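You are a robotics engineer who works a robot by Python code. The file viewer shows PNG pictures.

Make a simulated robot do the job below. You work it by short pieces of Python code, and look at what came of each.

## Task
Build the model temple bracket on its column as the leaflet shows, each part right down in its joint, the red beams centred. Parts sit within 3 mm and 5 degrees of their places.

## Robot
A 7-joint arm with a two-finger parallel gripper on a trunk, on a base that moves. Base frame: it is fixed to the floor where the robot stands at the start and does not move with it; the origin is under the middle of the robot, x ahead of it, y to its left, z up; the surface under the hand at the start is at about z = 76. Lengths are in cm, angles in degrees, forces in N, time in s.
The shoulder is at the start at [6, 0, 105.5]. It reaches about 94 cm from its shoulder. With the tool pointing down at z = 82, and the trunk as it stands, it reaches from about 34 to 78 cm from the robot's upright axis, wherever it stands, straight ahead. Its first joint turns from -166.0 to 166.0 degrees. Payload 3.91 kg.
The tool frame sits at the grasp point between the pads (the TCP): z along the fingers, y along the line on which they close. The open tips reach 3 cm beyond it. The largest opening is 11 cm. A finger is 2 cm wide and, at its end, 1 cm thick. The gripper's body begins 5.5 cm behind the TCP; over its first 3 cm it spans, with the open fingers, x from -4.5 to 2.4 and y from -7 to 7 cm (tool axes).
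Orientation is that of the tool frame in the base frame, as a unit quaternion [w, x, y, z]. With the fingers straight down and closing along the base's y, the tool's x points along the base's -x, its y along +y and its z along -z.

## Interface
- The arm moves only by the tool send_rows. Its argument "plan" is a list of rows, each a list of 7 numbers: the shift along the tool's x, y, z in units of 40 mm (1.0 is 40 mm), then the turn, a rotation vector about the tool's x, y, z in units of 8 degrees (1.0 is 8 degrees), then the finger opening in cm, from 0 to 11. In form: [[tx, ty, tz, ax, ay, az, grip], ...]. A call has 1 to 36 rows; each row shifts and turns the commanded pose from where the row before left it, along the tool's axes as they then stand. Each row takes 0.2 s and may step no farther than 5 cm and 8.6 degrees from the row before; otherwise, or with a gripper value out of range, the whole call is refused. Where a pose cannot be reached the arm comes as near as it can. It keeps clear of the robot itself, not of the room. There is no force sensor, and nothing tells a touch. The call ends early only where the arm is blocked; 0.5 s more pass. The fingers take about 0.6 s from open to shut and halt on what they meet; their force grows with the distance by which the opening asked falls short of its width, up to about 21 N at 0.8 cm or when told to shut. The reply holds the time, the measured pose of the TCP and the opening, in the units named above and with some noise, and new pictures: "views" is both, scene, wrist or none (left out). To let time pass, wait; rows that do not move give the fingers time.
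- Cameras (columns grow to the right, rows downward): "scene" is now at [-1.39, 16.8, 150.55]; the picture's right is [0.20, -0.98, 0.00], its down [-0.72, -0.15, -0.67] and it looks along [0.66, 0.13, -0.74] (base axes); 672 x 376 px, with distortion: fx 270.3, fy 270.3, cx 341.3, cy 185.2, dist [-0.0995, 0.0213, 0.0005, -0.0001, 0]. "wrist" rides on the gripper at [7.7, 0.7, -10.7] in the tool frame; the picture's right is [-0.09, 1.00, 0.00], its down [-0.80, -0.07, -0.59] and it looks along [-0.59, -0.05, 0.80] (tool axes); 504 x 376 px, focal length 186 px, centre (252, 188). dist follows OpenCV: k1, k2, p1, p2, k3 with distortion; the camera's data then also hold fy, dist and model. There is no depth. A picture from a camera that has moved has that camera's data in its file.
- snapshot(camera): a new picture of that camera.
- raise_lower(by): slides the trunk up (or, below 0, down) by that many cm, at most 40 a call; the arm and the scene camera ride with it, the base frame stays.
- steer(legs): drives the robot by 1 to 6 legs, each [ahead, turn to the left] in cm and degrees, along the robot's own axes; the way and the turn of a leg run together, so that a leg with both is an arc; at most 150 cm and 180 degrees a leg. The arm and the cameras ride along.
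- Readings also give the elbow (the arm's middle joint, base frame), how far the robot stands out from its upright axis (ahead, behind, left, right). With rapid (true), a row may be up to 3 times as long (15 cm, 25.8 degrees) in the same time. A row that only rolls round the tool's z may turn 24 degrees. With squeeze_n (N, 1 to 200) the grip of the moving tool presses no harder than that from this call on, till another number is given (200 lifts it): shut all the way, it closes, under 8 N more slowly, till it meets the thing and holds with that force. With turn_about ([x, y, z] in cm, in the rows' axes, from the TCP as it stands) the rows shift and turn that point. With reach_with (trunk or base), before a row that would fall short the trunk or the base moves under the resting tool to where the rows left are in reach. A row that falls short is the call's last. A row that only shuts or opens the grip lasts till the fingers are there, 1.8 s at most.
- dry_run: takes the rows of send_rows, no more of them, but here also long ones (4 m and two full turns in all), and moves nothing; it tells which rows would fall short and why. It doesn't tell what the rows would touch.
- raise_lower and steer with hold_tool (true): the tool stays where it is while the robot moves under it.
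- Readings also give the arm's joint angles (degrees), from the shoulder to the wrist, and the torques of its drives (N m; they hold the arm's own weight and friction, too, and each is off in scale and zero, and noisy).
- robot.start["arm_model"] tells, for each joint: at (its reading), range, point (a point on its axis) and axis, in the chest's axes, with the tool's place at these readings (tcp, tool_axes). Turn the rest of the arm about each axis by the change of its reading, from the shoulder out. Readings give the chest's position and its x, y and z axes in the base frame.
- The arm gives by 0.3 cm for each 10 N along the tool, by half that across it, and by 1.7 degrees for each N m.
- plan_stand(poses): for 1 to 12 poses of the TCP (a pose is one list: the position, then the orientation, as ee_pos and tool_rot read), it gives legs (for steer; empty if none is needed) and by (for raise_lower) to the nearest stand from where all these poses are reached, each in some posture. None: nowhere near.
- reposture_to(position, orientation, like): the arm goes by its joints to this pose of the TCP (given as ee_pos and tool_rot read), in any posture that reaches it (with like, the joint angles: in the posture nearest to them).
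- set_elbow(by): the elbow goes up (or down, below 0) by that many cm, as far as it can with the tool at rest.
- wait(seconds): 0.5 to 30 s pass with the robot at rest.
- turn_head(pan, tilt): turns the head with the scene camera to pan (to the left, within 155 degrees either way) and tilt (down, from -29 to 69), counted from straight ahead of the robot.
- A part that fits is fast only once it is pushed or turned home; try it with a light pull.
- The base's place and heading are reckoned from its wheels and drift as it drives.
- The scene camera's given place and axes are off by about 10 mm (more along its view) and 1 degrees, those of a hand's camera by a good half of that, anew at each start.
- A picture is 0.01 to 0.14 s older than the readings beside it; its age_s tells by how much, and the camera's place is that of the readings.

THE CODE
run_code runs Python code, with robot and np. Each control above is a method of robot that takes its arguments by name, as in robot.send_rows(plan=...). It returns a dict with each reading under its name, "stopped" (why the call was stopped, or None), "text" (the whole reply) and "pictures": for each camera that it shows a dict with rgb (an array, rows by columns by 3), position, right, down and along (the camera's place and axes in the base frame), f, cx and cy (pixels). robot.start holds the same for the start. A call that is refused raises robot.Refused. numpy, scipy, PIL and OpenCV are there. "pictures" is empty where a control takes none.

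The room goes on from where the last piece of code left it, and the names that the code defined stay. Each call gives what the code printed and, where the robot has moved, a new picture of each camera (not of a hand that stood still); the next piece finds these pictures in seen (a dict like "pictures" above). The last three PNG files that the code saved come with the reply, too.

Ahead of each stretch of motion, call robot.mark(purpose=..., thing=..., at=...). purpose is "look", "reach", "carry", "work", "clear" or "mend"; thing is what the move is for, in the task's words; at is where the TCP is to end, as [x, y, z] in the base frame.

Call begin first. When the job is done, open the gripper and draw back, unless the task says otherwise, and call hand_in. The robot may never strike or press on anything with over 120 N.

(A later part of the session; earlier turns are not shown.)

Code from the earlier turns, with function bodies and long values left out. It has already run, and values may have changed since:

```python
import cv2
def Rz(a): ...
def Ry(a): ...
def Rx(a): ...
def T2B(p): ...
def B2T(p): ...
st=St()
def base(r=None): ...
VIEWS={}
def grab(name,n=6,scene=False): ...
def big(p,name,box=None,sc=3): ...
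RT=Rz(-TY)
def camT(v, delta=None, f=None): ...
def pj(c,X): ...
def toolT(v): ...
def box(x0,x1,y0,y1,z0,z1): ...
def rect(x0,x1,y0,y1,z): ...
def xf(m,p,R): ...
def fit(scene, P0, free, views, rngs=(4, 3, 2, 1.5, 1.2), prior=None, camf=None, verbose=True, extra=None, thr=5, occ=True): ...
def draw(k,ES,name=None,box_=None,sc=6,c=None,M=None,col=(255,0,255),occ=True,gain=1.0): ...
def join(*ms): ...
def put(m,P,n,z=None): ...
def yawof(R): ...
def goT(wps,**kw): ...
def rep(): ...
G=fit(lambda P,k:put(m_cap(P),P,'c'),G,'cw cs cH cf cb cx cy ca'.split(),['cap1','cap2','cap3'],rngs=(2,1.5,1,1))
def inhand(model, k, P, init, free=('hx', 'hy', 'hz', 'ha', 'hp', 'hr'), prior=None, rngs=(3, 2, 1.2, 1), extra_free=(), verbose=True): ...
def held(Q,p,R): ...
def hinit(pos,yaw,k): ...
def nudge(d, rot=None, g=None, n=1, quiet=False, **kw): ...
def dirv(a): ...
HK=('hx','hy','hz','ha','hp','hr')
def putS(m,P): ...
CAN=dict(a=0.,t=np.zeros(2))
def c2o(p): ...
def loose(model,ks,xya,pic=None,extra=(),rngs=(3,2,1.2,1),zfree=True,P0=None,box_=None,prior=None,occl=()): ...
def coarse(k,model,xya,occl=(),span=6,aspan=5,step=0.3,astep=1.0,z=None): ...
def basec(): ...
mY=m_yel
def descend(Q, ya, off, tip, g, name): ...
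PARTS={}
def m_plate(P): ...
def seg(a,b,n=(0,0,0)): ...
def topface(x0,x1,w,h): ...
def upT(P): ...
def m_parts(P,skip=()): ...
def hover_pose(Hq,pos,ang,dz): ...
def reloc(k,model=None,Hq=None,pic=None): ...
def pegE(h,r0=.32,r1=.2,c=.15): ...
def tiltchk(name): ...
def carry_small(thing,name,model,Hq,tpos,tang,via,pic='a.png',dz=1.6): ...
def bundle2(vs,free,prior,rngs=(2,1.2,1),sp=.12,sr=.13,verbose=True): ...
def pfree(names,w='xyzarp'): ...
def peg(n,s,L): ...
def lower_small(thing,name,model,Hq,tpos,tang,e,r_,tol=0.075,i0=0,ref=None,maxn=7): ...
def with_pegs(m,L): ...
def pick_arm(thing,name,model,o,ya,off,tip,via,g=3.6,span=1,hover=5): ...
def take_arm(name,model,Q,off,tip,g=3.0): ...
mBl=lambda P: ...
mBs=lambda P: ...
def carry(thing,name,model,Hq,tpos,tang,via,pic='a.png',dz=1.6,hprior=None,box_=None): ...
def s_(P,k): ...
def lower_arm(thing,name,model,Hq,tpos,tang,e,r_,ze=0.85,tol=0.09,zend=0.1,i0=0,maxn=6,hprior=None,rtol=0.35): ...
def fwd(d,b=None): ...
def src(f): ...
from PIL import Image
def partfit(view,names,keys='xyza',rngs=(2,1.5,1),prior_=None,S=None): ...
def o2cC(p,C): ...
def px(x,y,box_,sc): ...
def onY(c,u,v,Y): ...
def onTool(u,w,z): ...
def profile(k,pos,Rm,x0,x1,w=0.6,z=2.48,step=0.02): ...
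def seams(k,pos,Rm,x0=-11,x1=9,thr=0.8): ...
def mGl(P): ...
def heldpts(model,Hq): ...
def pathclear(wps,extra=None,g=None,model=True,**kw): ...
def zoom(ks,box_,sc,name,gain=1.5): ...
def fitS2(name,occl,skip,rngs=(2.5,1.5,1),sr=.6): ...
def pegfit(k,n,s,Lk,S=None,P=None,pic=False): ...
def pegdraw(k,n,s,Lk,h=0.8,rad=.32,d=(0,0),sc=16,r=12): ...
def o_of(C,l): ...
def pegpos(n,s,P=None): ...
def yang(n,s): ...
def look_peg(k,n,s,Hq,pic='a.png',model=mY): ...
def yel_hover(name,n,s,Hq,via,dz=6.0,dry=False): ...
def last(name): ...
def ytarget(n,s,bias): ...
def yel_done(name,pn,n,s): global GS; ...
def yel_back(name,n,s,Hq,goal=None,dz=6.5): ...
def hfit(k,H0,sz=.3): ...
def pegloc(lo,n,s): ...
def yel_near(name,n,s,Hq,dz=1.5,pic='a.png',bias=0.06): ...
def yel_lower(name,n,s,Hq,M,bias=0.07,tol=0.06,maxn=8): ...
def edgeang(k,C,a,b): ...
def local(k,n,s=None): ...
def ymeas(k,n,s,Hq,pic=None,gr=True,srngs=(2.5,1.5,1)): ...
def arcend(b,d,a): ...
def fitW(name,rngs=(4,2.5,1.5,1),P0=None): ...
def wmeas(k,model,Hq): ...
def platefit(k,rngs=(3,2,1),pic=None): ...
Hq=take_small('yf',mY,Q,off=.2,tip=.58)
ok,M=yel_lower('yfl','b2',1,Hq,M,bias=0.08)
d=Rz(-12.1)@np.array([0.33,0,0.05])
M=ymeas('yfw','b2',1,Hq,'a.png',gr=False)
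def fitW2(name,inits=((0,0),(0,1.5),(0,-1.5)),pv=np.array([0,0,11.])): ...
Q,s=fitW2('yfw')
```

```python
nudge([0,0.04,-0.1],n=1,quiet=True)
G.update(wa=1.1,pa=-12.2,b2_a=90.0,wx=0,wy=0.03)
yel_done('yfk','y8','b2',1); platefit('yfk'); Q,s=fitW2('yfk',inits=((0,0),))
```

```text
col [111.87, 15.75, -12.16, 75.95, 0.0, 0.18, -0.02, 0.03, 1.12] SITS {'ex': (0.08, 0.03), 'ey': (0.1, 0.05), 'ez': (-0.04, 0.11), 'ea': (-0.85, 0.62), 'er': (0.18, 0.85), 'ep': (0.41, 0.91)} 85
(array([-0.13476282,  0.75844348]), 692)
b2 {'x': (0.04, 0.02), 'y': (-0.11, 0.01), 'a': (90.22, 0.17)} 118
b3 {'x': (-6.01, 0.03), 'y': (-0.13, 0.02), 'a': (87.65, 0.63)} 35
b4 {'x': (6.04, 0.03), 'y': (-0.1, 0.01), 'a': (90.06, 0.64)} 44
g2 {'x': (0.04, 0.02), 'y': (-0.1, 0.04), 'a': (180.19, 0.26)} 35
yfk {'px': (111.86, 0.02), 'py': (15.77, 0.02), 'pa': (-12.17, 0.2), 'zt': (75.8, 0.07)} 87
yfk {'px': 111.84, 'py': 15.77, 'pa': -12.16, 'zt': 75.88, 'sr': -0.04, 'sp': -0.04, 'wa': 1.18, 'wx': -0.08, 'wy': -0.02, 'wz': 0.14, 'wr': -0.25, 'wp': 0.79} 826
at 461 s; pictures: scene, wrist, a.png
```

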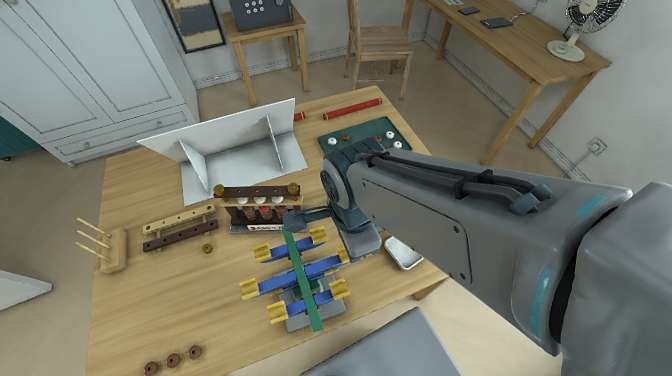

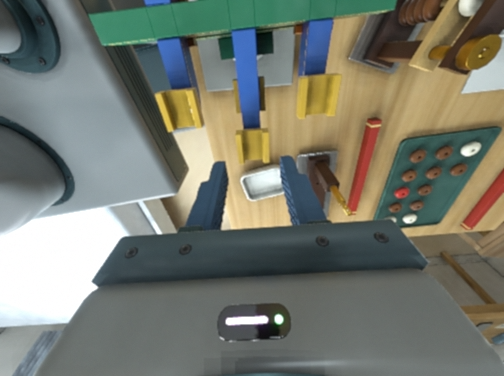

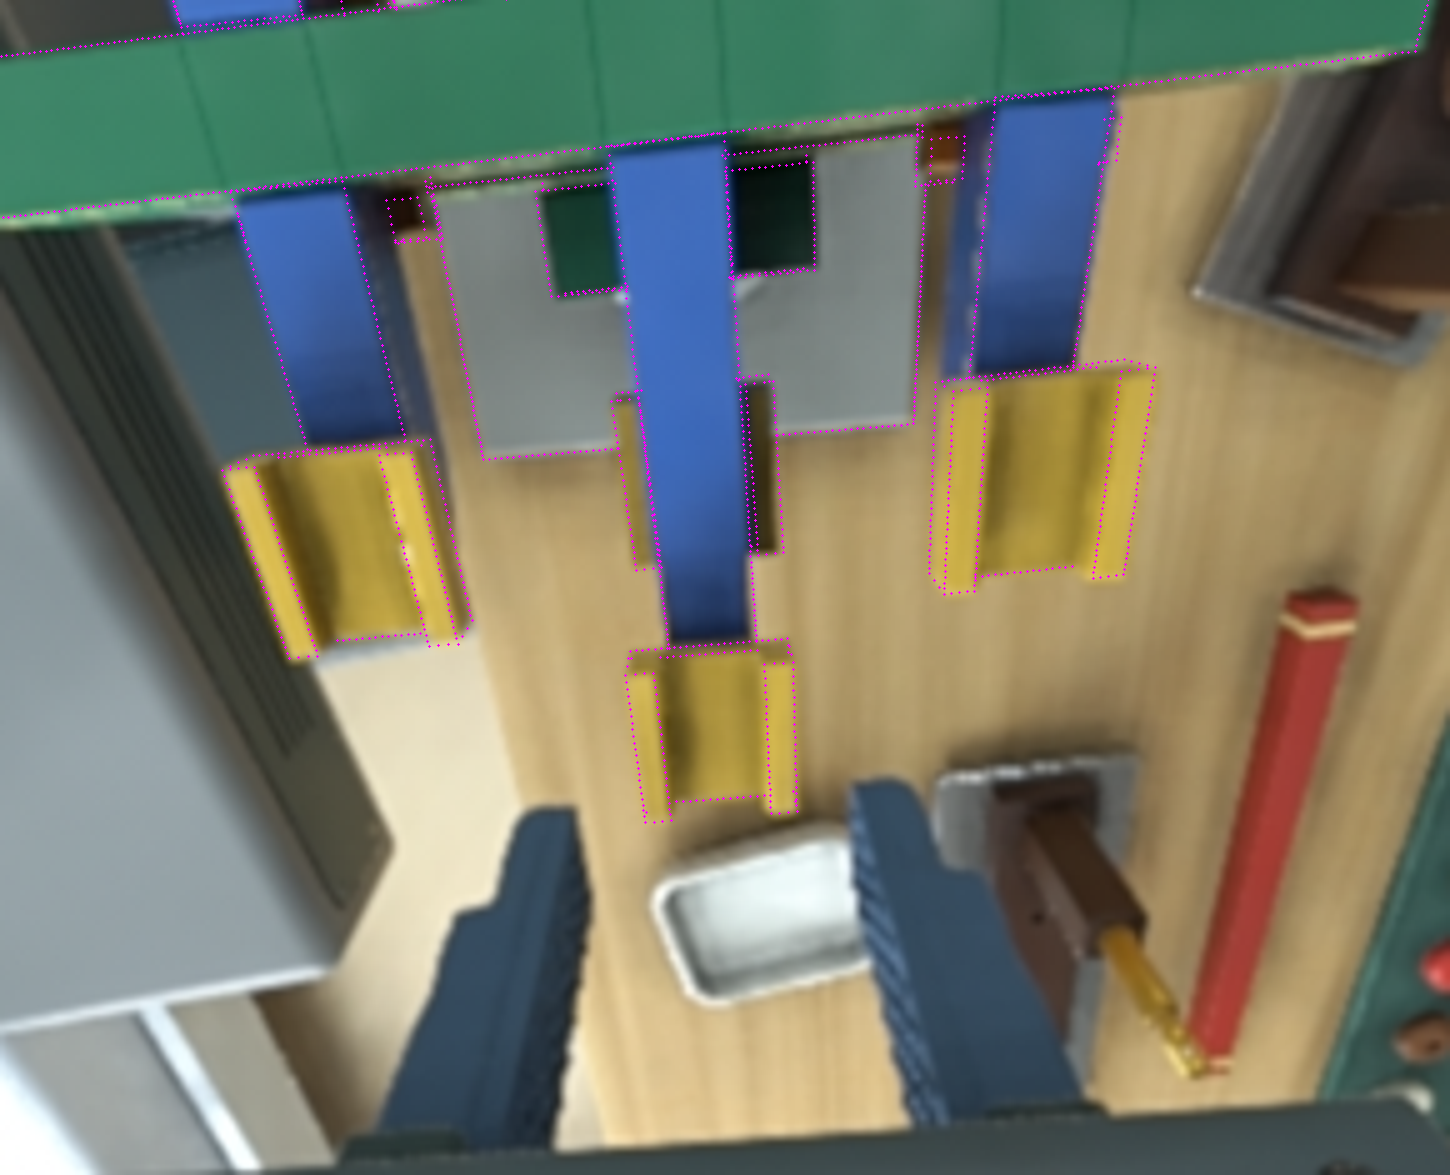

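```python
G.update(b2_a=90.2,b2_x=0.03,b3_a=87.8,b3_x=-5.97,b4_a=89.5)
G.update(rl=26.0,rw=1.8,rh=2.2,rb=0.8,rbw=0.35)
def mR(P,bands=True):
    l=P['rl']/2;w=P['rw']/2;h=P['rh']
    E=topface(-l,l,w,h)
    if bands:
        for s in(1,-1):
            for x in(l-P['rb'],l-P['rb']-P['rbw']): E+=seg([s*x,-w+.1,h],[s*x,w-.1,h])
    return E,[box(-l,l,-w,w,0,h)]
def mRfull(P):
    l=P['rl']/2;w=P['rw']/2;h=P['rh']; E,S=mR(P)
    E=list(E)+list(rect(-l,l,-w,w,0))
    for i in(1,-1):
        for j in(1,-1): E+=seg([i*l,j*w,0],[i*l,j*w,h])
    return E,S
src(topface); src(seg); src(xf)
o=c2o([74.2,46.3,89.2]); x=coarse('yex',mR(G),tuple(o),span=1.6,aspan=3,step=.1,astep=.5)
Qr=loose(mR,['yex','yfk'],x,rngs=(3,2,1.2),extra=('rl','rw','rh'),zfree=False,prior=dict(rh=.3))
big(VIEWS['yfc'],'a.png',(0,0,210,120),7); big(VIEWS['yfa'],'b.png',(0,0,230,120),6)
```

```text
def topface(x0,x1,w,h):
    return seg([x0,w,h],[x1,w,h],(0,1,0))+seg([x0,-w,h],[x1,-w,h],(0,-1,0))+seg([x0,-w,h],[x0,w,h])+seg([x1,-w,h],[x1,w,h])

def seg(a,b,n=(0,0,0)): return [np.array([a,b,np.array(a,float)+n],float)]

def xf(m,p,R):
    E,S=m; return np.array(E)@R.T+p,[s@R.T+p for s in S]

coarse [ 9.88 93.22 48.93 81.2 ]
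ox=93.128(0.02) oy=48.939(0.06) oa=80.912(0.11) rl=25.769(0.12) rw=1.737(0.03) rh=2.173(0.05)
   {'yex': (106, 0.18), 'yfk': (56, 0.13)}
at 461 s; pictures: a.png, b.png
```

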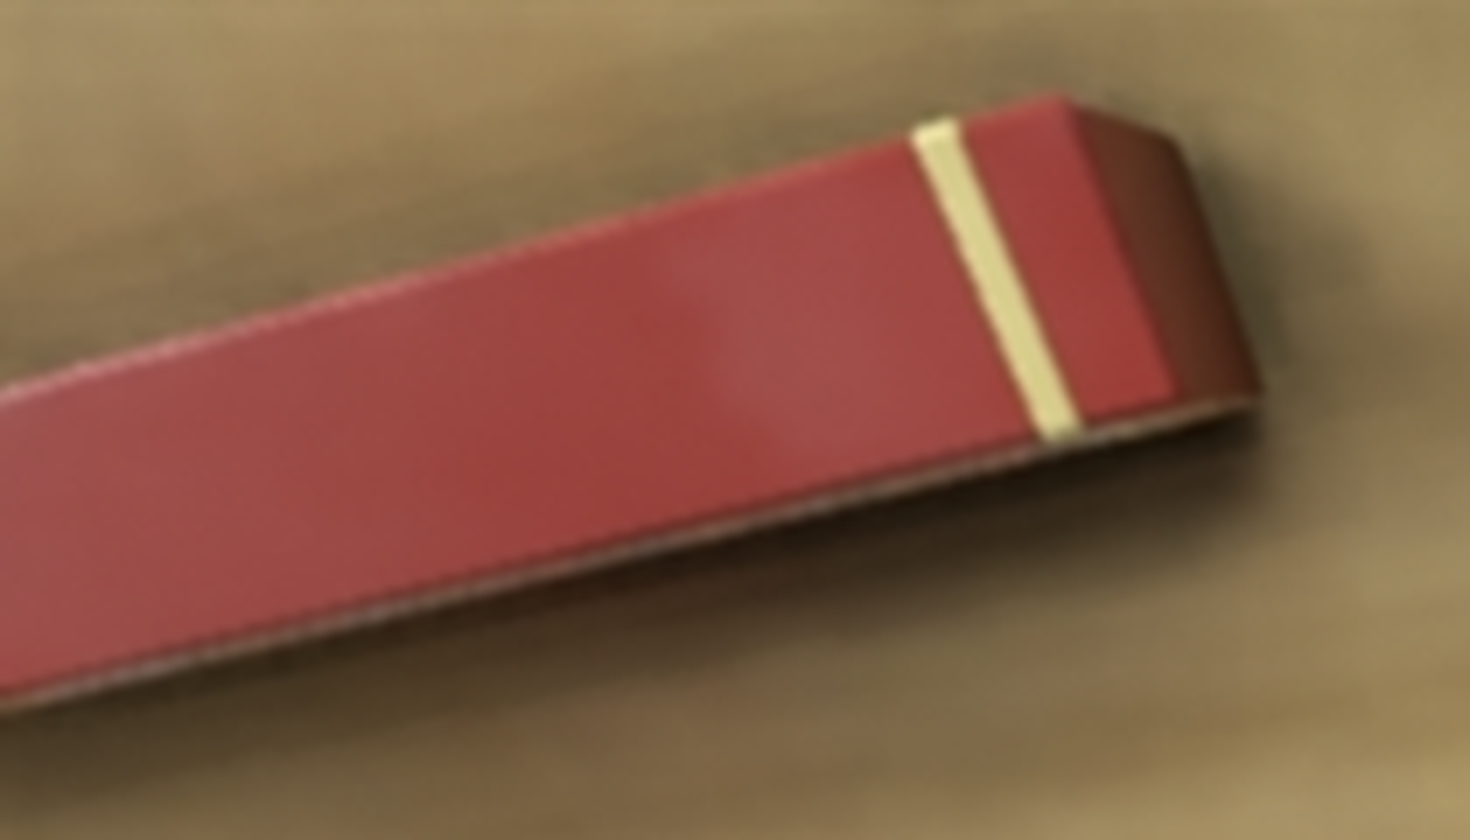

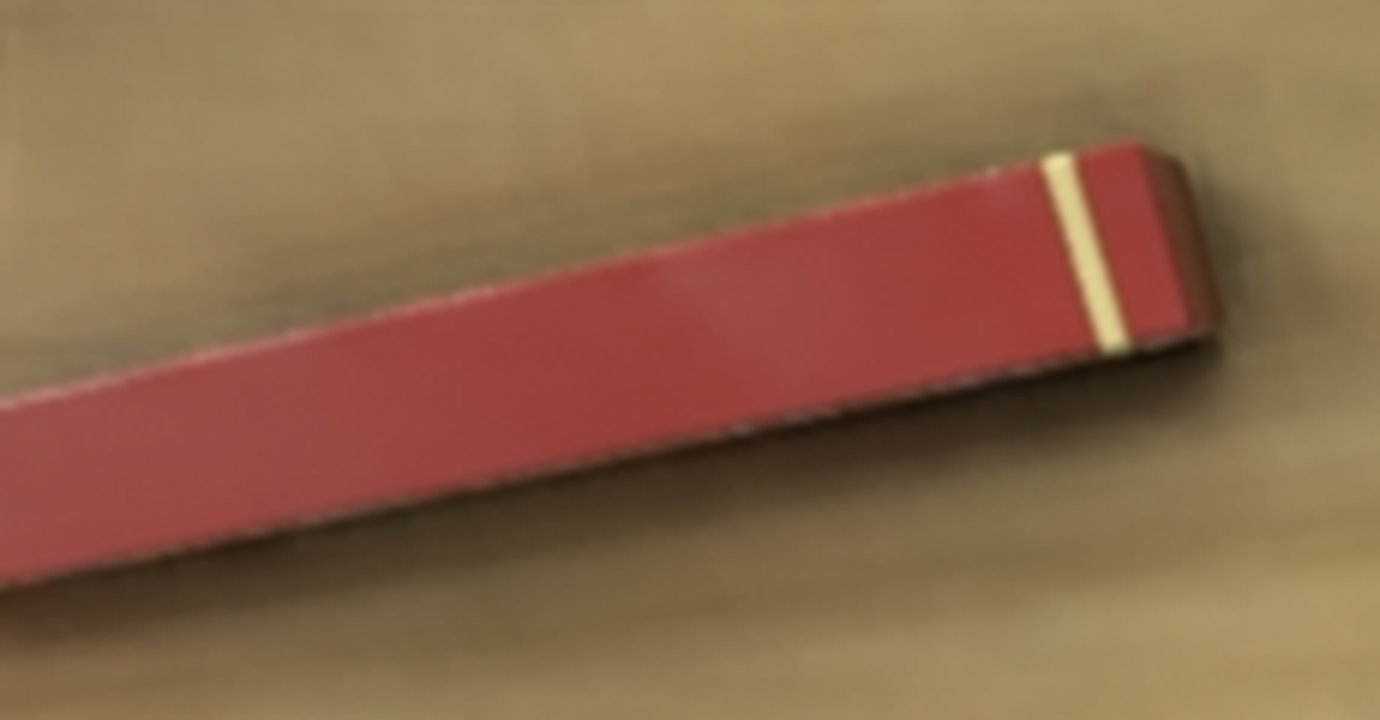

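```python
import inspect
grab('r0',n=4,scene=True)
print(VIEWS['r0'].keys())
```

```text
dict_keys(['position', 'right', 'down', 'along', 'f', 'cx', 'cy', 'age_s', 'rgb', 'cmd', 'meas', 'grip', 'base'])
at 461 s; pictures: none, as the robot has not moved
```

```python
big(VIEWS['r0_s'],'a.png',sc=2)
big(VIEWS['r0'],'b.png',sc=2)
print({k:round(Qr[k],2) for k in ('ox','oy','oa','oz','rl','rw','rh','rb','rbw')})
print(B2T(st.p),yawof(RT@st.R),st.g,base(),basec())
for k in VIEWS:
    if k.startswith('yf'): print(k,VIEWS[k].get('base'))
big(VIEWS['yfa'],'c.png',sc=2)
```

```text
{'ox': 93.13, 'oy': 48.94, 'oa': 80.91, 'oz': 75.7, 'rl': 25.77, 'rw': 1.74, 'rh': 2.17, 'rb': 0.8, 'rbw': 0.35}
[113.96810327  26.07521072 103.84061088] 78.41137656273283 4.4 [150.34154331  15.87818799  85.2       ] [135.72953087  22.98636083  94.2       ]
yfa [150.34154331  15.87818799  85.2       ]
yfa_s None
yfc0 [150.34154331  15.87818799  85.2       ]
yfc [150.34154331  15.87818799  85.2       ]
yfh [150.34154331  15.87818799  85.2       ]
yfm [150.34154331  15.87818799  85.2       ]
yfl1 [150.34154331  15.87818799  85.2       ]
yfl2 [150.34154331  15.87818799  85.2       ]
yfl3 [150.34154331  15.87818799  85.2       ]
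yfl4 [150.34154331  15.87818799  85.2       ]
yfl5 [150.34154331  15.87818799  85.2       ]
yfw [150.34154331  15.87818799  85.2       ]
yfk [150.34154331  15.87818799  85.2       ]
at 461 s; pictures: a.png, b.png, c.png
```

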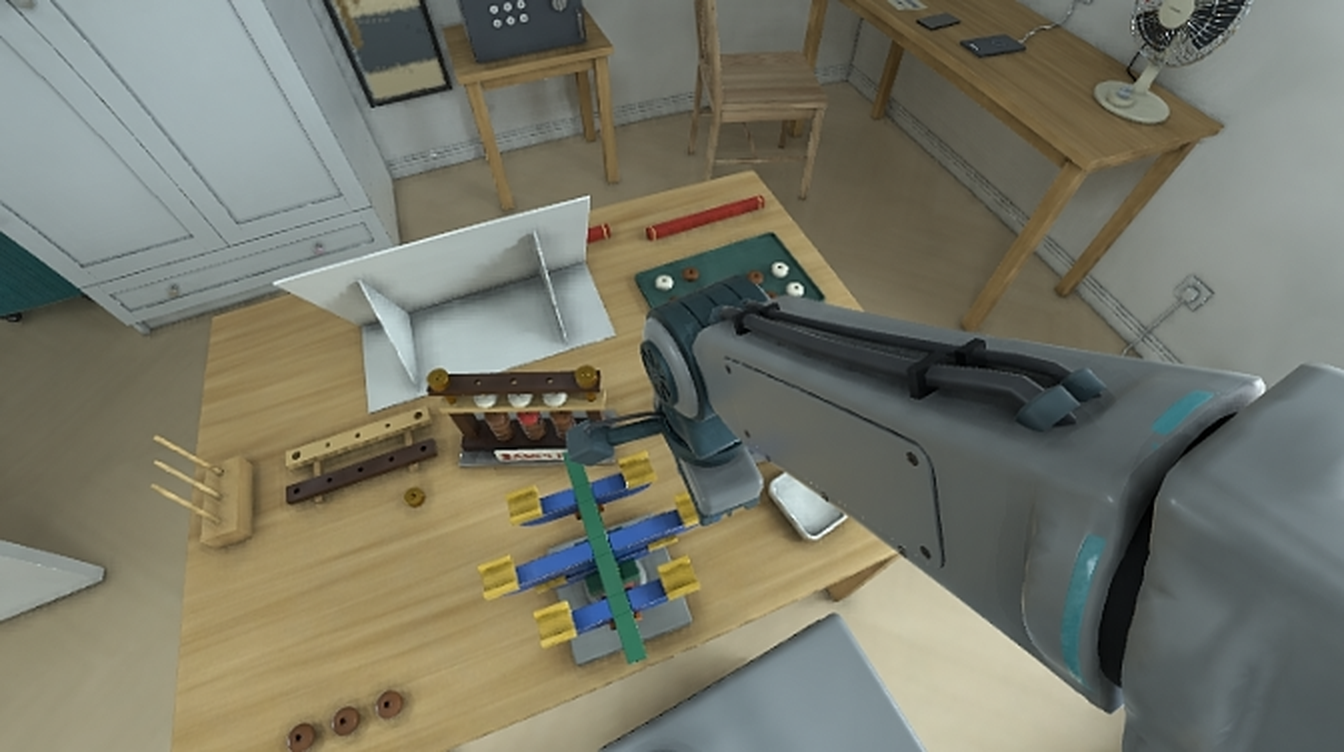

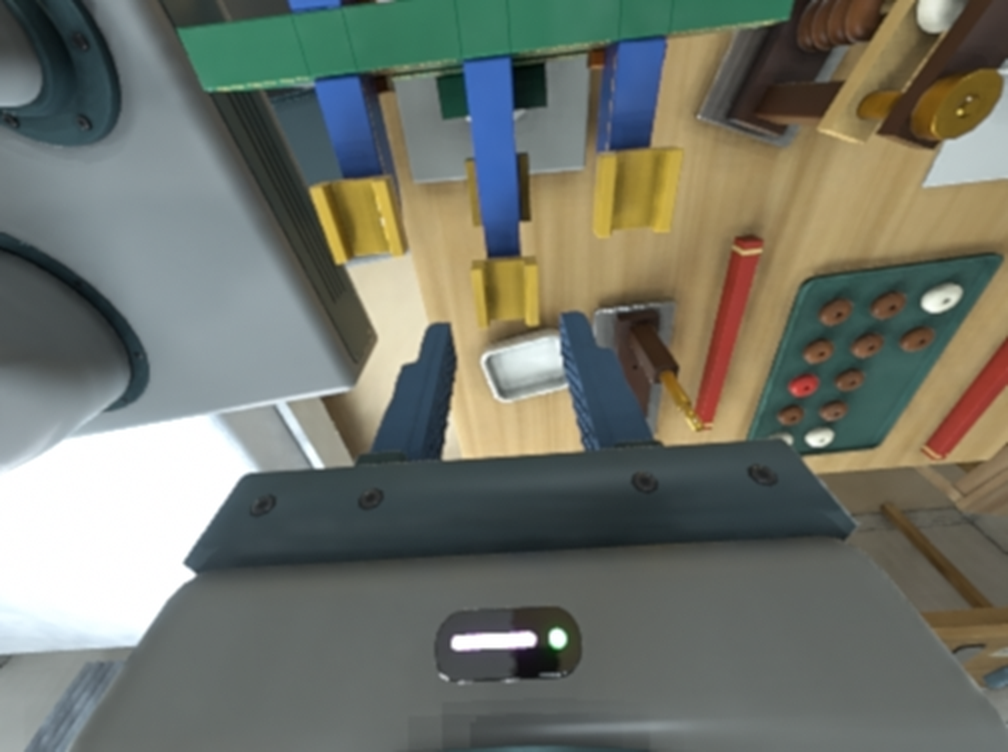

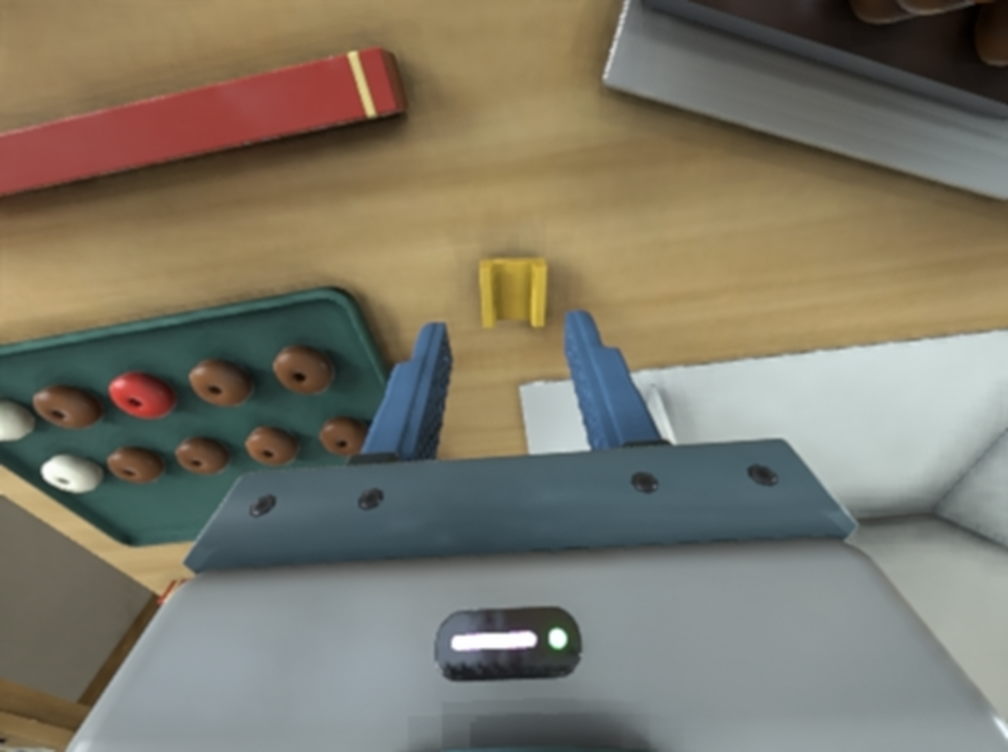

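```python
print(st.r['text'][:900])
P0=dict(G,rl=25.77,rw=1.79,rh=2.17,rb=0.6,rbw=0.28)
Q1=loose(mRfull,['yfa'],(93.13,48.94,80.91),extra=('rw','rh','rb','rbw'),P0=P0,zfree=False,rngs=(4,3,2,1.2,1),prior=dict(rh=.2,rw=.1,ox=1,oy=1))
draw('yfa',put(mRfull(Q1),Q1,'o',Q1['oz']),'a.png',(0,10,230,110),6)
# which views show both ends
for k,v in VIEWS.items():
    if 'base' in v and np.allclose(v['base'],base(),atol=.05):
        c=camT(v); e=np.array([[93.13,48.94,77.9]])+np.outer([-12.9,12.9],dirv(80.91)); print(k,pj(c,e).round(0).tolist(),c['t'].round(1))
```

```text
time_s: 461.1
ee_pos: [101.51, 58.17, 104.03]
tool_rot: [0.003, 0.741, -0.672, -0.002]
grip_width: 4.36
joint angles: [-54.3, 5.3, 35.1, 123.5, -3.8, 51.8, 98.2]
joint torques: [-0.71, -9.09, -0.24, -7.96, -0.14, 0.0, -0.05]
elbow: [130.81, 65.0, 143.15]
joints allow a turn about the tool's z of: [70.0, -340.0]
trunk travel left (down, up): [-50.0, 11.0]
robot x, y, heading: [139.13, 59.14, 102.2]
stands out: [25.0, 25.5, 42.6, 25.8]
chest position: [138.93, 58.59, 105.49]
chest axes: [[-0.21, 0.9777, -0.0001], [-0.9777, -0.21, -0.0003], [-0.0003, 0.0, 1.0]]
head pan, tilt: [62.0, 56.0]
ox=93.188(0.02) oy=49.226(0.05) oa=81.013(0.05) rw=1.855(0.02) rh=2.090(0.19) rb=0.333(0.02) rbw=-0.000(0.02)
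   {'yfa': (177, 0.18)}
yex [[154.0, 199.0], [202.0, 112.0]] [ 98.8  73.9 113.8]
yea [[111.0, 281.0], [189.0, 190.0]] [94.2 75.6 94.2]
yes [[111.0, 281.0], [189.0, 190.0]] [94.2 75.6 94.2]
yec0 [[88.0, 308.0], [175.0, 217.0]] [94.  75.5 89.9]
yec [[88.0, 308.0], [176.0, 218.0]] [93.9 75.5 89.8]
yeh [[339.0, 141.0], [325.0, 222.0]] [105.6  15.5 116.3]
yem [[349.0, 152.0], [331.0, 236.0]] [105.1  15.3 111.1]
yel1 [[350.0, 153.0], [333.0, 238.0]] [105.2  15.3 111. ]
yel2 [[351.0, 154.0], [334.0, 240.0]] [105.2  15.4 110.2]
yel3 [[352.0, 154.0], [335.0, 240.0]] [105.3  15.3 110.2]
yel4 [[352.0, 155.0], [335.0, 240.0]] [105.3  15.2 110.1]
yew [[352.0, 155.0], [335.0, 240.0]] [105.3  15.4 110.1]
yek [[344.0, 145.0], [330.0, 228.0]] [105.5  15.4 114.5]
yfa [[187.0, 42.0], [-109.0, 105.0]] [89.3 32.1 94.7]
yfc0 [[152.0, 39.0], [-213.0, 134.0]] [88.9 31.7 90. ]
yfc [[152.0, 40.0], [-212.0, 134.0]] [89.  31.7 90. ]
yfh [[370.0, 122.0], [345.0, 213.0]] [111.6  18.5 116.1]
yfm [[382.0, 132.0], [352.0, 226.0]] [112.1  18.1 111.5]
yfl1 [[385.0, 132.0], [355.0, 227.0]] [112.1  18.  110.9]
yfl2 [[385.0, 131.0], [355.0, 227.0]] [112.   18.3 110.8]
yfl3 [[386.0, 132.0], [355.0, 228.0]] [112.   18.1 110.5]
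yfl4 [[387.0, 132.0], [356.0, 228.0]] [112.   18.2 110.3]
yfl5 [[387.0, 133.0], [356.0, 229.0]] [111.9  18.3 110. ]
yfw [[390.0, 131.0], [359.0, 228.0]] [112.   18.1 110.2]
yfk [[376.0, 123.0], [351.0, 216.0]] [112.1  18.1 114.7]
r0 [[376.0, 123.0], [351.0, 216.0]] [112.1  18.1 114.7]
at 461 s; pictures: a.png
```

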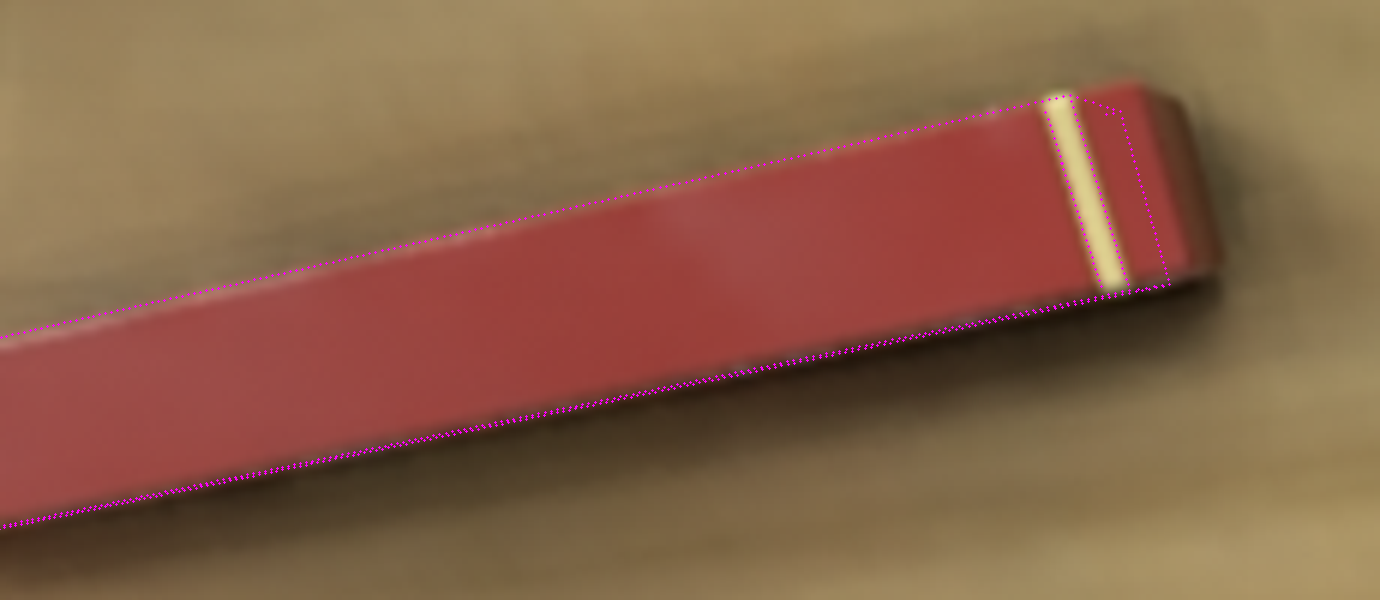

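```python
from scipy.ndimage import map_coordinates
def profile(k,o,a,z,ss,half=0.5,c=None):
    v=VIEWS[k]; c=c or camT(v); d=dirv(a); n=np.array([-d[1],d[0],0]); out=[]
    for t in np.linspace(-half,half,7):
        u=pj(c,np.r_[o[:2],z]+np.outer(ss,d)+t*n)
        out.append(np.stack([map_coordinates(v['rgb'][...,ch].astype(float),[u[:,1],u[:,0]],order=3) for ch in range(3)],1))
    return np.mean(out,0)
import matplotlib
```

```text
Traceback (most recent call last):
  File "code190", line 8, in <module>
    import matplotlib
ModuleNotFoundError: No module named 'matplotlib'
at 461 s; pictures: none, as the robot has not moved
```

```python
def strip(k,o,a,z,s0,s1,w=1.6,res=0.02,c=None):
    v=VIEWS[k]; c=c or camT(v); d=dirv(a); n=np.array([-d[1],d[0],0])
    ss=np.arange(s0,s1,res); tt=np.arange(-w,w,res)
    X=np.r_[o[:2],z]+ss[None,:,None]*d+tt[:,None,None]*n
    u=pj(c,X.reshape(-1,3)).reshape(len(tt),len(ss),2).astype(np.float32)
    im=cv2.remap(np.clip(v['rgb'],0,255).astype(np.float32),u[...,0],u[...,1],cv2.INTER_CUBIC)
    im=np.clip(im*1.2,0,255).astype(np.uint8)
    for s in np.arange(np.ceil(s0*2)/2,s1,.5):
        x=int(round((s-s0)/res)); cv2.line(im,(x,0),(x,10 if s%1 else 18),(0,255,255),1)
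        if s%1==0: cv2.putText(im,'%d'%s,(x+2,30),cv2.FONT_HERSHEY_SIMPLEX,.4,(0,255,255),1)
    cv2.putText(im,k,(2,im.shape[0]-5),cv2.FONT_HERSHEY_SIMPLEX,.5,(255,255,255),1)
    return im
o=(93.17,48.94);rows=[]
for k in ['yfa','yfc0','yfc','yex','yfh','yfk','r0']:
    rows.append(np.hstack([strip(k,o,81,77.85,-16,-10,w=1.4),strip(k,o,81,77.85,10,16,w=1.4)]))
Image.fromarray(np.vstack(rows)).save('a.png')
```

```text
at 461 s; pictures: a.png
```

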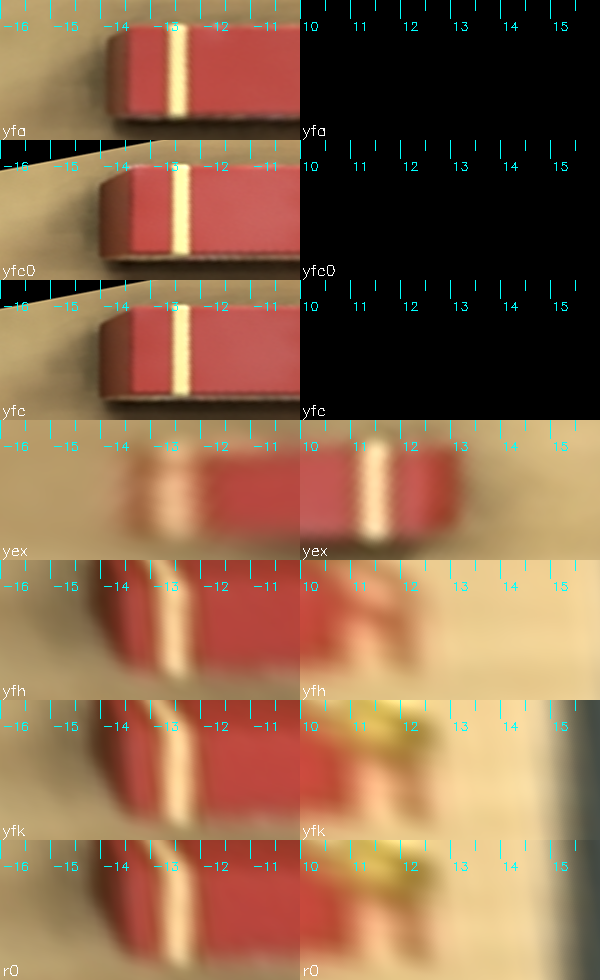

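```python
P0=dict(G,rl=25.9,rw=1.8,rh=2.17,rb=0.82,rbw=0.3)
o=np.array([93.17,48.94])-0.47*dirv(81)[:2]
Q1=loose(mRfull,['yfa'],(*o,81),extra=('rw','rh','rb','rbw'),P0=P0,zfree=False,rngs=(1.5,1,1),prior=dict(rh=.2,rw=.1,ox=1,oy=1))
draw('yfa',put(mRfull(Q1),Q1,'o',Q1['oz']),'a.png',(0,10,230,110),6)
o2=o+0.06*dirv(81)[:2]
Q2=loose(mRfull,['yfc'],(*o2,81),extra=('rw','rh','rb','rbw'),P0=P0,zfree=False,rngs=(2,1.5,1,1),prior=dict(rh=.2,rw=.1,ox=1,oy=1))
def bandc(k,o,a,z,s0,c=None,span=.9):
    ss=np.arange(s0-span,s0+span,.01); p=profile(k,o,a,z,ss,half=.45,c=c)[:,1]
    w=np.clip(p-(p.min()+.5*(p.max()-p.min())),0,None); i=p.argmax(); j=i; 
    lo=i; 
    while lo>0 and w[lo]>0: lo-=1
    hi=i
    while hi<len(w)-1 and w[hi]>0: hi+=1
    return float((ss[lo:hi]*w[lo:hi]).sum()/w[lo:hi].sum())
for k in ['yex','yeh','yem','yfh','yfm','yfk','r0','yfa','yfc']:
    try:
        a=bandc(k,o,81,77.87,-12); b=bandc(k,o,81,77.87,12,span=.6) if k not in('yfa','yfc') else np.nan; print(k,round(a,2),round(b,2),round(b-a,2))
    except Exception as e: print(k,e)
```

```text
ox=93.054(0.01) oy=48.450(0.02) oa=81.002(0.05) rw=1.831(0.01) rh=2.280(0.09) rb=0.800(0.02) rbw=0.328(0.02)
   {'yfa': (198, 0.2)}
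ox=93.095(0.01) oy=48.519(0.01) oa=80.918(0.07) rw=1.791(0.01) rh=2.247(0.04) rb=0.797(0.01) rbw=0.311(0.01)
   {'yfc': (158, 0.09)}
yex -12.05 11.95 24.0
yeh -11.93 12.14 24.07
yem -11.95 12.36 24.32
yfh -12.07 11.79 23.86
yfm -11.89 11.49 23.37
yfk -11.99 12.0 23.98
r0 -11.98 11.99 23.97
yfa -11.98 nan nan
yfc -11.92 nan nan
at 461 s; pictures: a.png
```

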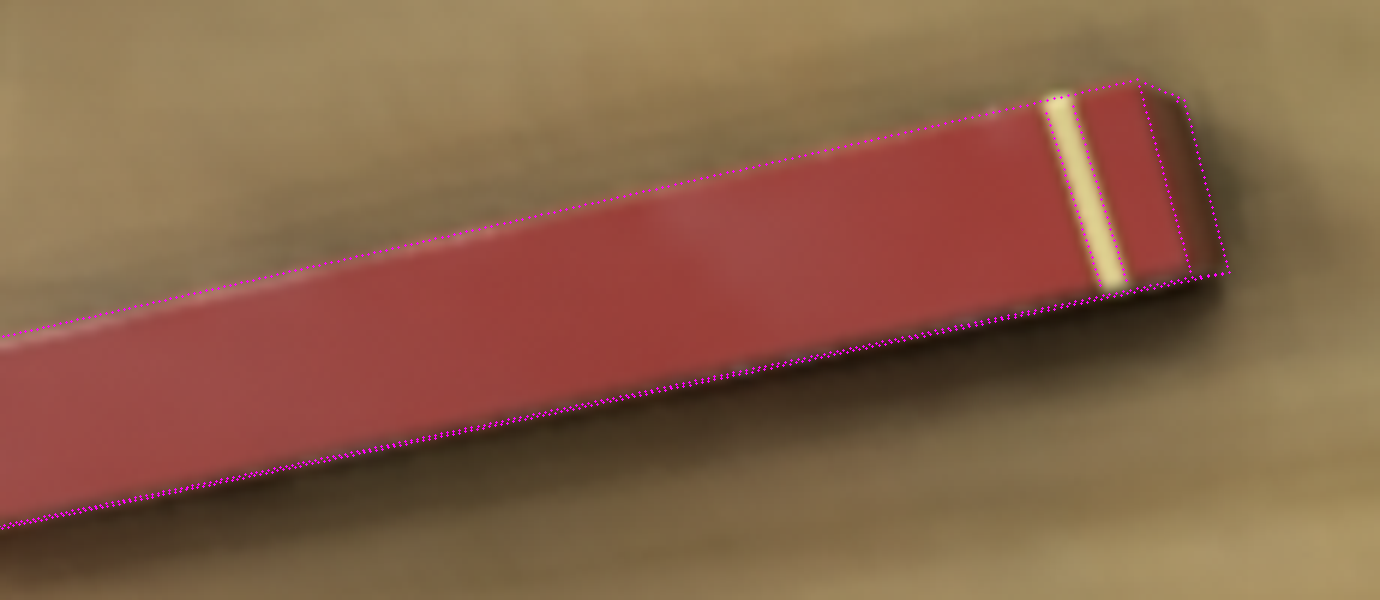

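```python
G.update(rl=25.91,rw=1.8,rh=2.2,rb=0.8,rbw=0.31)
o3=np.array([93.08,48.48]); ya=81.0; off=-3.6; tip=0.95
gp=np.r_[o3,G['zt']+tip+2.95]+off*dirv(ya); print(gp,o2cC(gp,CAN))
wps=[(np.r_[gp[:2]+[2.5,-2.5],102.5],ya,3.8),(gp+[0,0,13.5],None,None)]
pathclear(wps+[(gp,None,None)],blend=5)
goT(wps+[(gp,None,None)],blend=5,dry=True)
```

```text
[92.51683593 44.92432197 79.6       ] [74.07292515 42.62911154 79.6       ]
15 rows {'model': (3.0, [94.0, 30.0, 104.0]), 'rod1t': (4.7, [74.0, 43.0, 86.0]), 'fbase': (3.0, [74.0, 43.0, 80.0]), 'rod1': (4.0, [74.0, 43.0, 81.0]), 'beads': (3.6, [74.0, 43.0, 80.0])}
15 every row is in reach
at 461 s; pictures: scene, wrist
```

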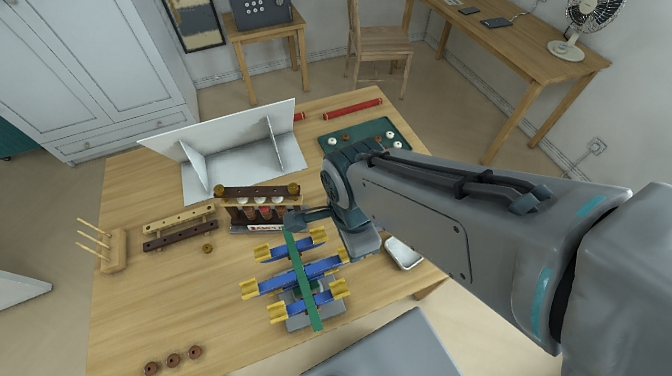

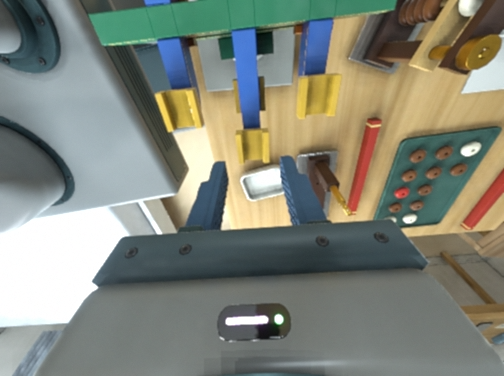

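```python
robot.mark(purpose='reach',thing='red beam',at=list(T2B(gp)))
r=goT(wps,blend=5); assert not r['stopped']
grab('raa')
Q=loose(mR,['raa'],(*o3,ya),rngs=(2,1.5,1),zfree=True)
draw('raa',put(mRfull(Q),Q,'o',Q['oz']),'a.png',(170,0,340,235),5)
oo=(Q['ox'],Q['oy']); a=bandc('raa',oo,Q['oa'],Q['oz']+2.2,-12); b=bandc('raa',oo,Q['oa'],Q['oz']+2.2,12,span=.6); print(a,b,b-a)
```

```text
t 463.9 T [92.55 44.58 93.05] yaw 81.10 tilt [-0.2  0. ] err [ 0.03 -0.34 -0.05] grip 3.77 J [-58.4, 49.9, 25.6, 73.5, -22.0, 61.2, 90.6] tq [-0.85, -23.84, 2.2, -7.01, -0.19, -0.1, 0.04]
ox=93.170(0.01) oy=48.387(0.01) oa=81.118(0.08) oz=75.606(0.07)
   {'raa': (168, 0.27)}
-11.98720969875331 12.099190218318174 24.086399917071482
at 464 s; pictures: scene, wrist, a.png
```

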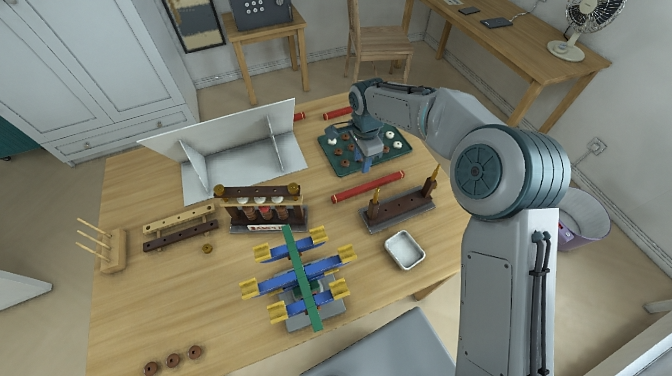

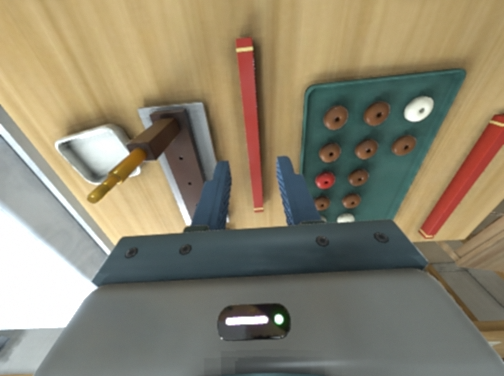

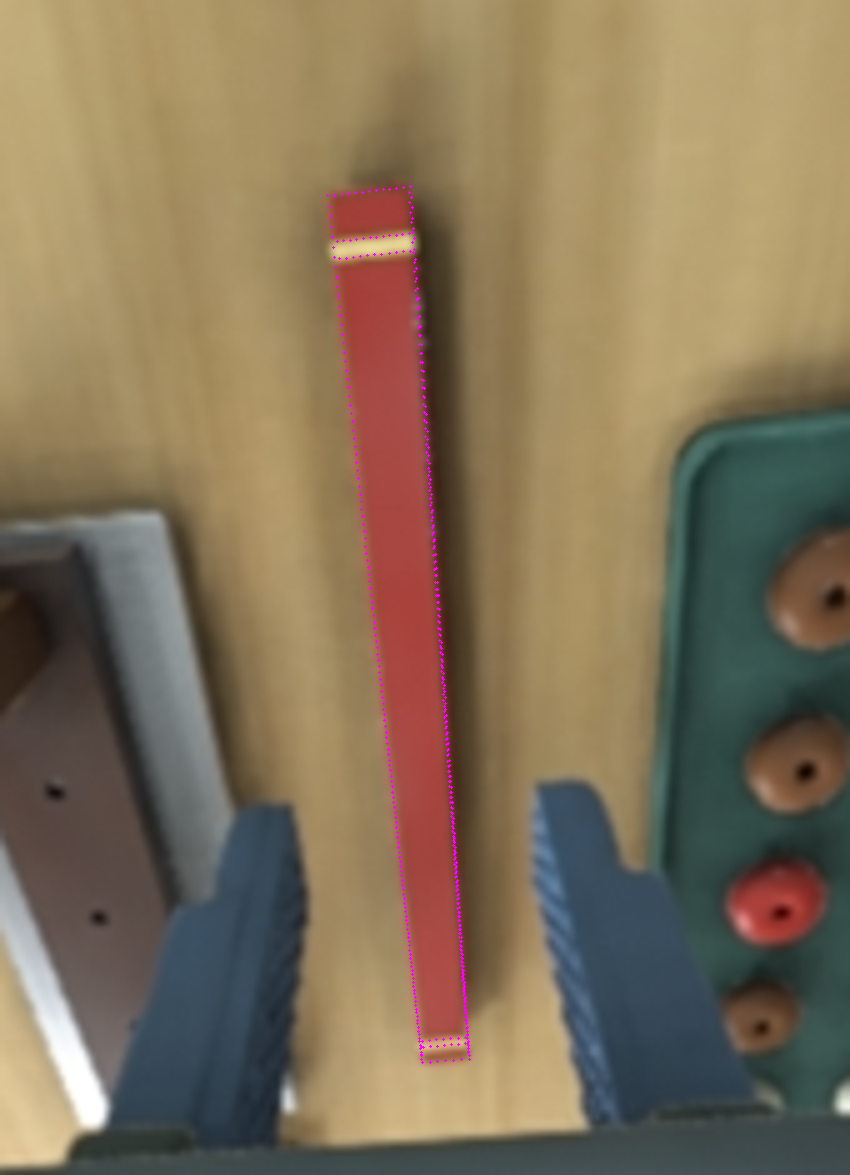

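```python
descend(Q,Q['oa'],-3.7,0.95,3.2,'rac')
Hq,scn=inhand(mR,'rac',G,hinit([Q['ox'],Q['oy'],G['zt']],0,'rac'),prior=dict(hx=.3,hy=.05,hz=.12,ha=.5,hp=.3,hr=.2),rngs=(3,2,1.2,1))
draw('rac',scn(Hq,'rac'),'b.png',(190,0,320,235),5,gain=1.3)
Hq={k:Hq[k] for k in HK}; rep(); print(hinit([Q['ox'],Q['oy'],G['zt']],0,'rac'))
```

```text
t 466.6 T [92.63 44.96 79.75] yaw 81.07 tilt [-0.03  0.  ] err [0.04 0.23 0.15] grip 1.74 J [-59.8, 61.5, 22.3, 74.3, -26.1, 49.1, 92.8] tq [0.08, -24.44, 2.41, -6.68, -0.12, 0.04, -0.1]
hx=3.341(0.01) hy=0.047(0.02) hz=-4.104(0.08) ha=0.288(0.13) hp=-0.010(0.29) hr=-0.027(0.20)
   {'rac': (69, 0.18)}
t 466.6 T [92.63 44.96 79.75] yaw 81.07 tilt [-0.03  0.  ] err [0.04 0.23 0.15] grip 1.74 J [-59.8, 61.5, 22.3, 74.3, -26.1, 49.1, 92.8] tq [0.08, -24.44, 2.41, -6.68, -0.12, 0.04, -0.1]
{'hx': np.float64(3.4682816047059926), 'hy': 0.0, 'hz': np.float64(-4.048913287248575), 'ha': 0, 'hp': 0.0, 'hr': 0.0}
at 467 s; pictures: scene, wrist, b.png
```

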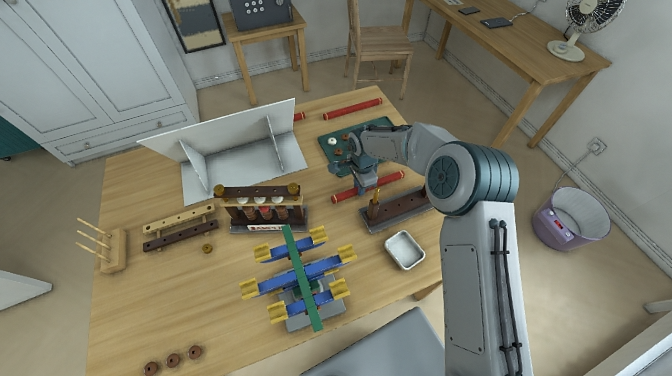

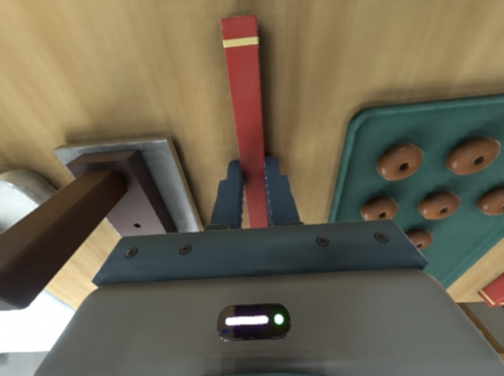

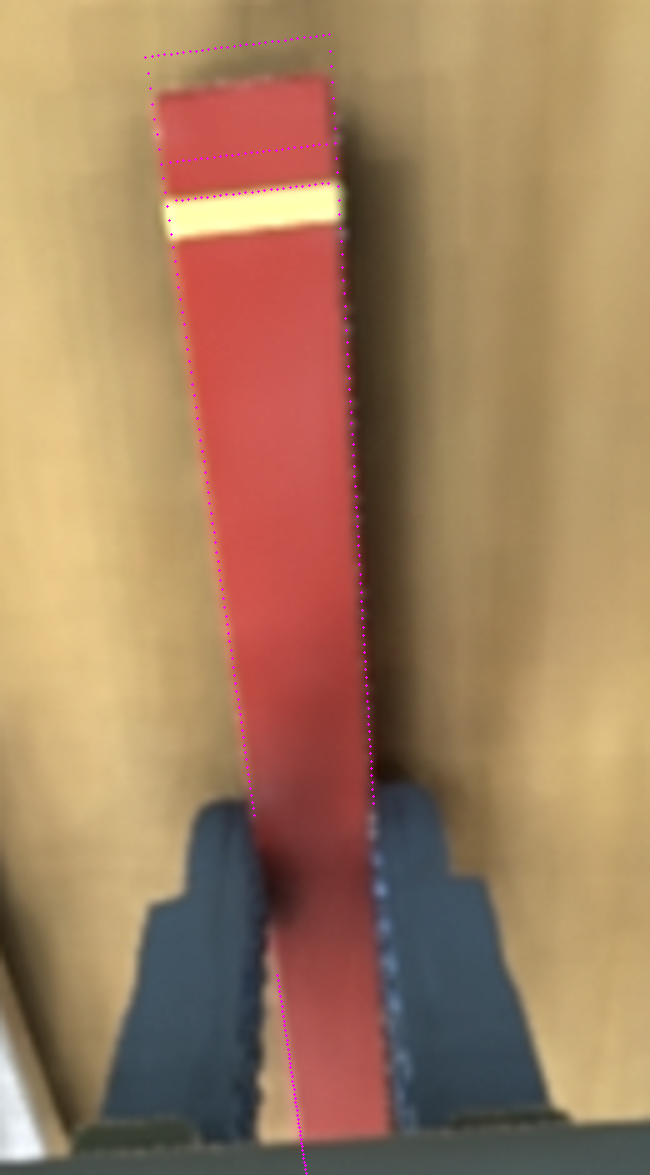

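```python
def bandfix(k,Hq,span=.8):
    # shift hx so that the model's near band sits on the bright band
    v=VIEWS[k]; p,R=toolT(v); q,Rq=held(Hq,p,R); s0=-(G['rl']/2-G['rb']-G['rbw']/2); ss=np.arange(s0-span,s0+span,.01); c=camT(v); out=[]
    for t in np.linspace(-.5,.5,7):
        u=pj(c,np.c_[ss,ss*0+t,ss*0+G['rh']]@Rq.T+q); out.append(map_coordinates(v['rgb'][...,1].astype(float),[u[:,1],u[:,0]],order=3,mode='nearest'))
    pr=np.mean(out,0); w=np.clip(pr-(pr.min()+.5*(pr.max()-pr.min())),0,None); i=pr.argmax(); lo=hi=i
    while lo>0 and w[lo]>0: lo-=1
    while hi<len(w)-1 and w[hi]>0: hi+=1
    d=float((ss[lo:hi]*w[lo:hi]).sum()/w[lo:hi].sum())-s0; print('band shift',round(d,3),'width',round((hi-lo)*.01,2)); return dict(Hq,hx=Hq['hx']+d)
H0=bandfix('rac',dict(Hq,hz=-4.02))
Hq,scn=inhand(mR,'rac',G,H0,prior=dict(hx=.3,hy=.05,hz=.08,ha=.5,hp=.15,hr=.2),rngs=(1.5,1.2,1))
draw('rac',scn(Hq,'rac'),'b.png',(190,0,320,235),5,gain=1.3)
Hq={k:Hq[k] for k in HK}
print([ (k,round(toolT(VIEWS[k])[0][2],2),VIEWS[k]['meas'][0].round(2) ) for k in('rac0','rac')])
tpos=[0.03,-0.04,21.05]; tang=90.2
hp_,hR=hover_pose(Hq,tpos,tang,4.0); print(hp_,yawof(hR))
p=B2T(st.p)
wps=[(np.r_[p[:2],102.5],None,None),(np.r_[hp_[:2],hp_[2]+.5],hR,None),(hp_,None,None)]
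pathclear(wps,heldpts(mR,Hq),blend=5)
goT(wps+[(hp_-[0,0,4],None,None)],blend=5,dry=True)
```

```text
band shift 0.314 width 0.32
hx=3.647(0.01) hy=0.070(0.02) hz=-4.017(0.06) ha=0.424(0.12) hp=0.020(0.15) hr=-0.039(0.20)
   {'rac': (99, 0.24)}
[('rac0', np.float64(79.73), array([75.42, 70.2 , 79.89])), ('rac', np.float64(79.75), array([75.39, 70.19, 79.69]))]
[111.25802685  12.14169708 104.76608717] 78.69756043612708
18 rows {'rod1': (3.9, [74.0, 42.0, 81.0]), 'fbase': (4.3, [74.0, 42.0, 81.0]), 'rod1t': (4.6, [74.0, 42.0, 81.0]), 'model': (2.7, [89.0, 24.0, 104.0])}
19 every row is in reach
at 467 s; pictures: scene, wrist, b.png
```

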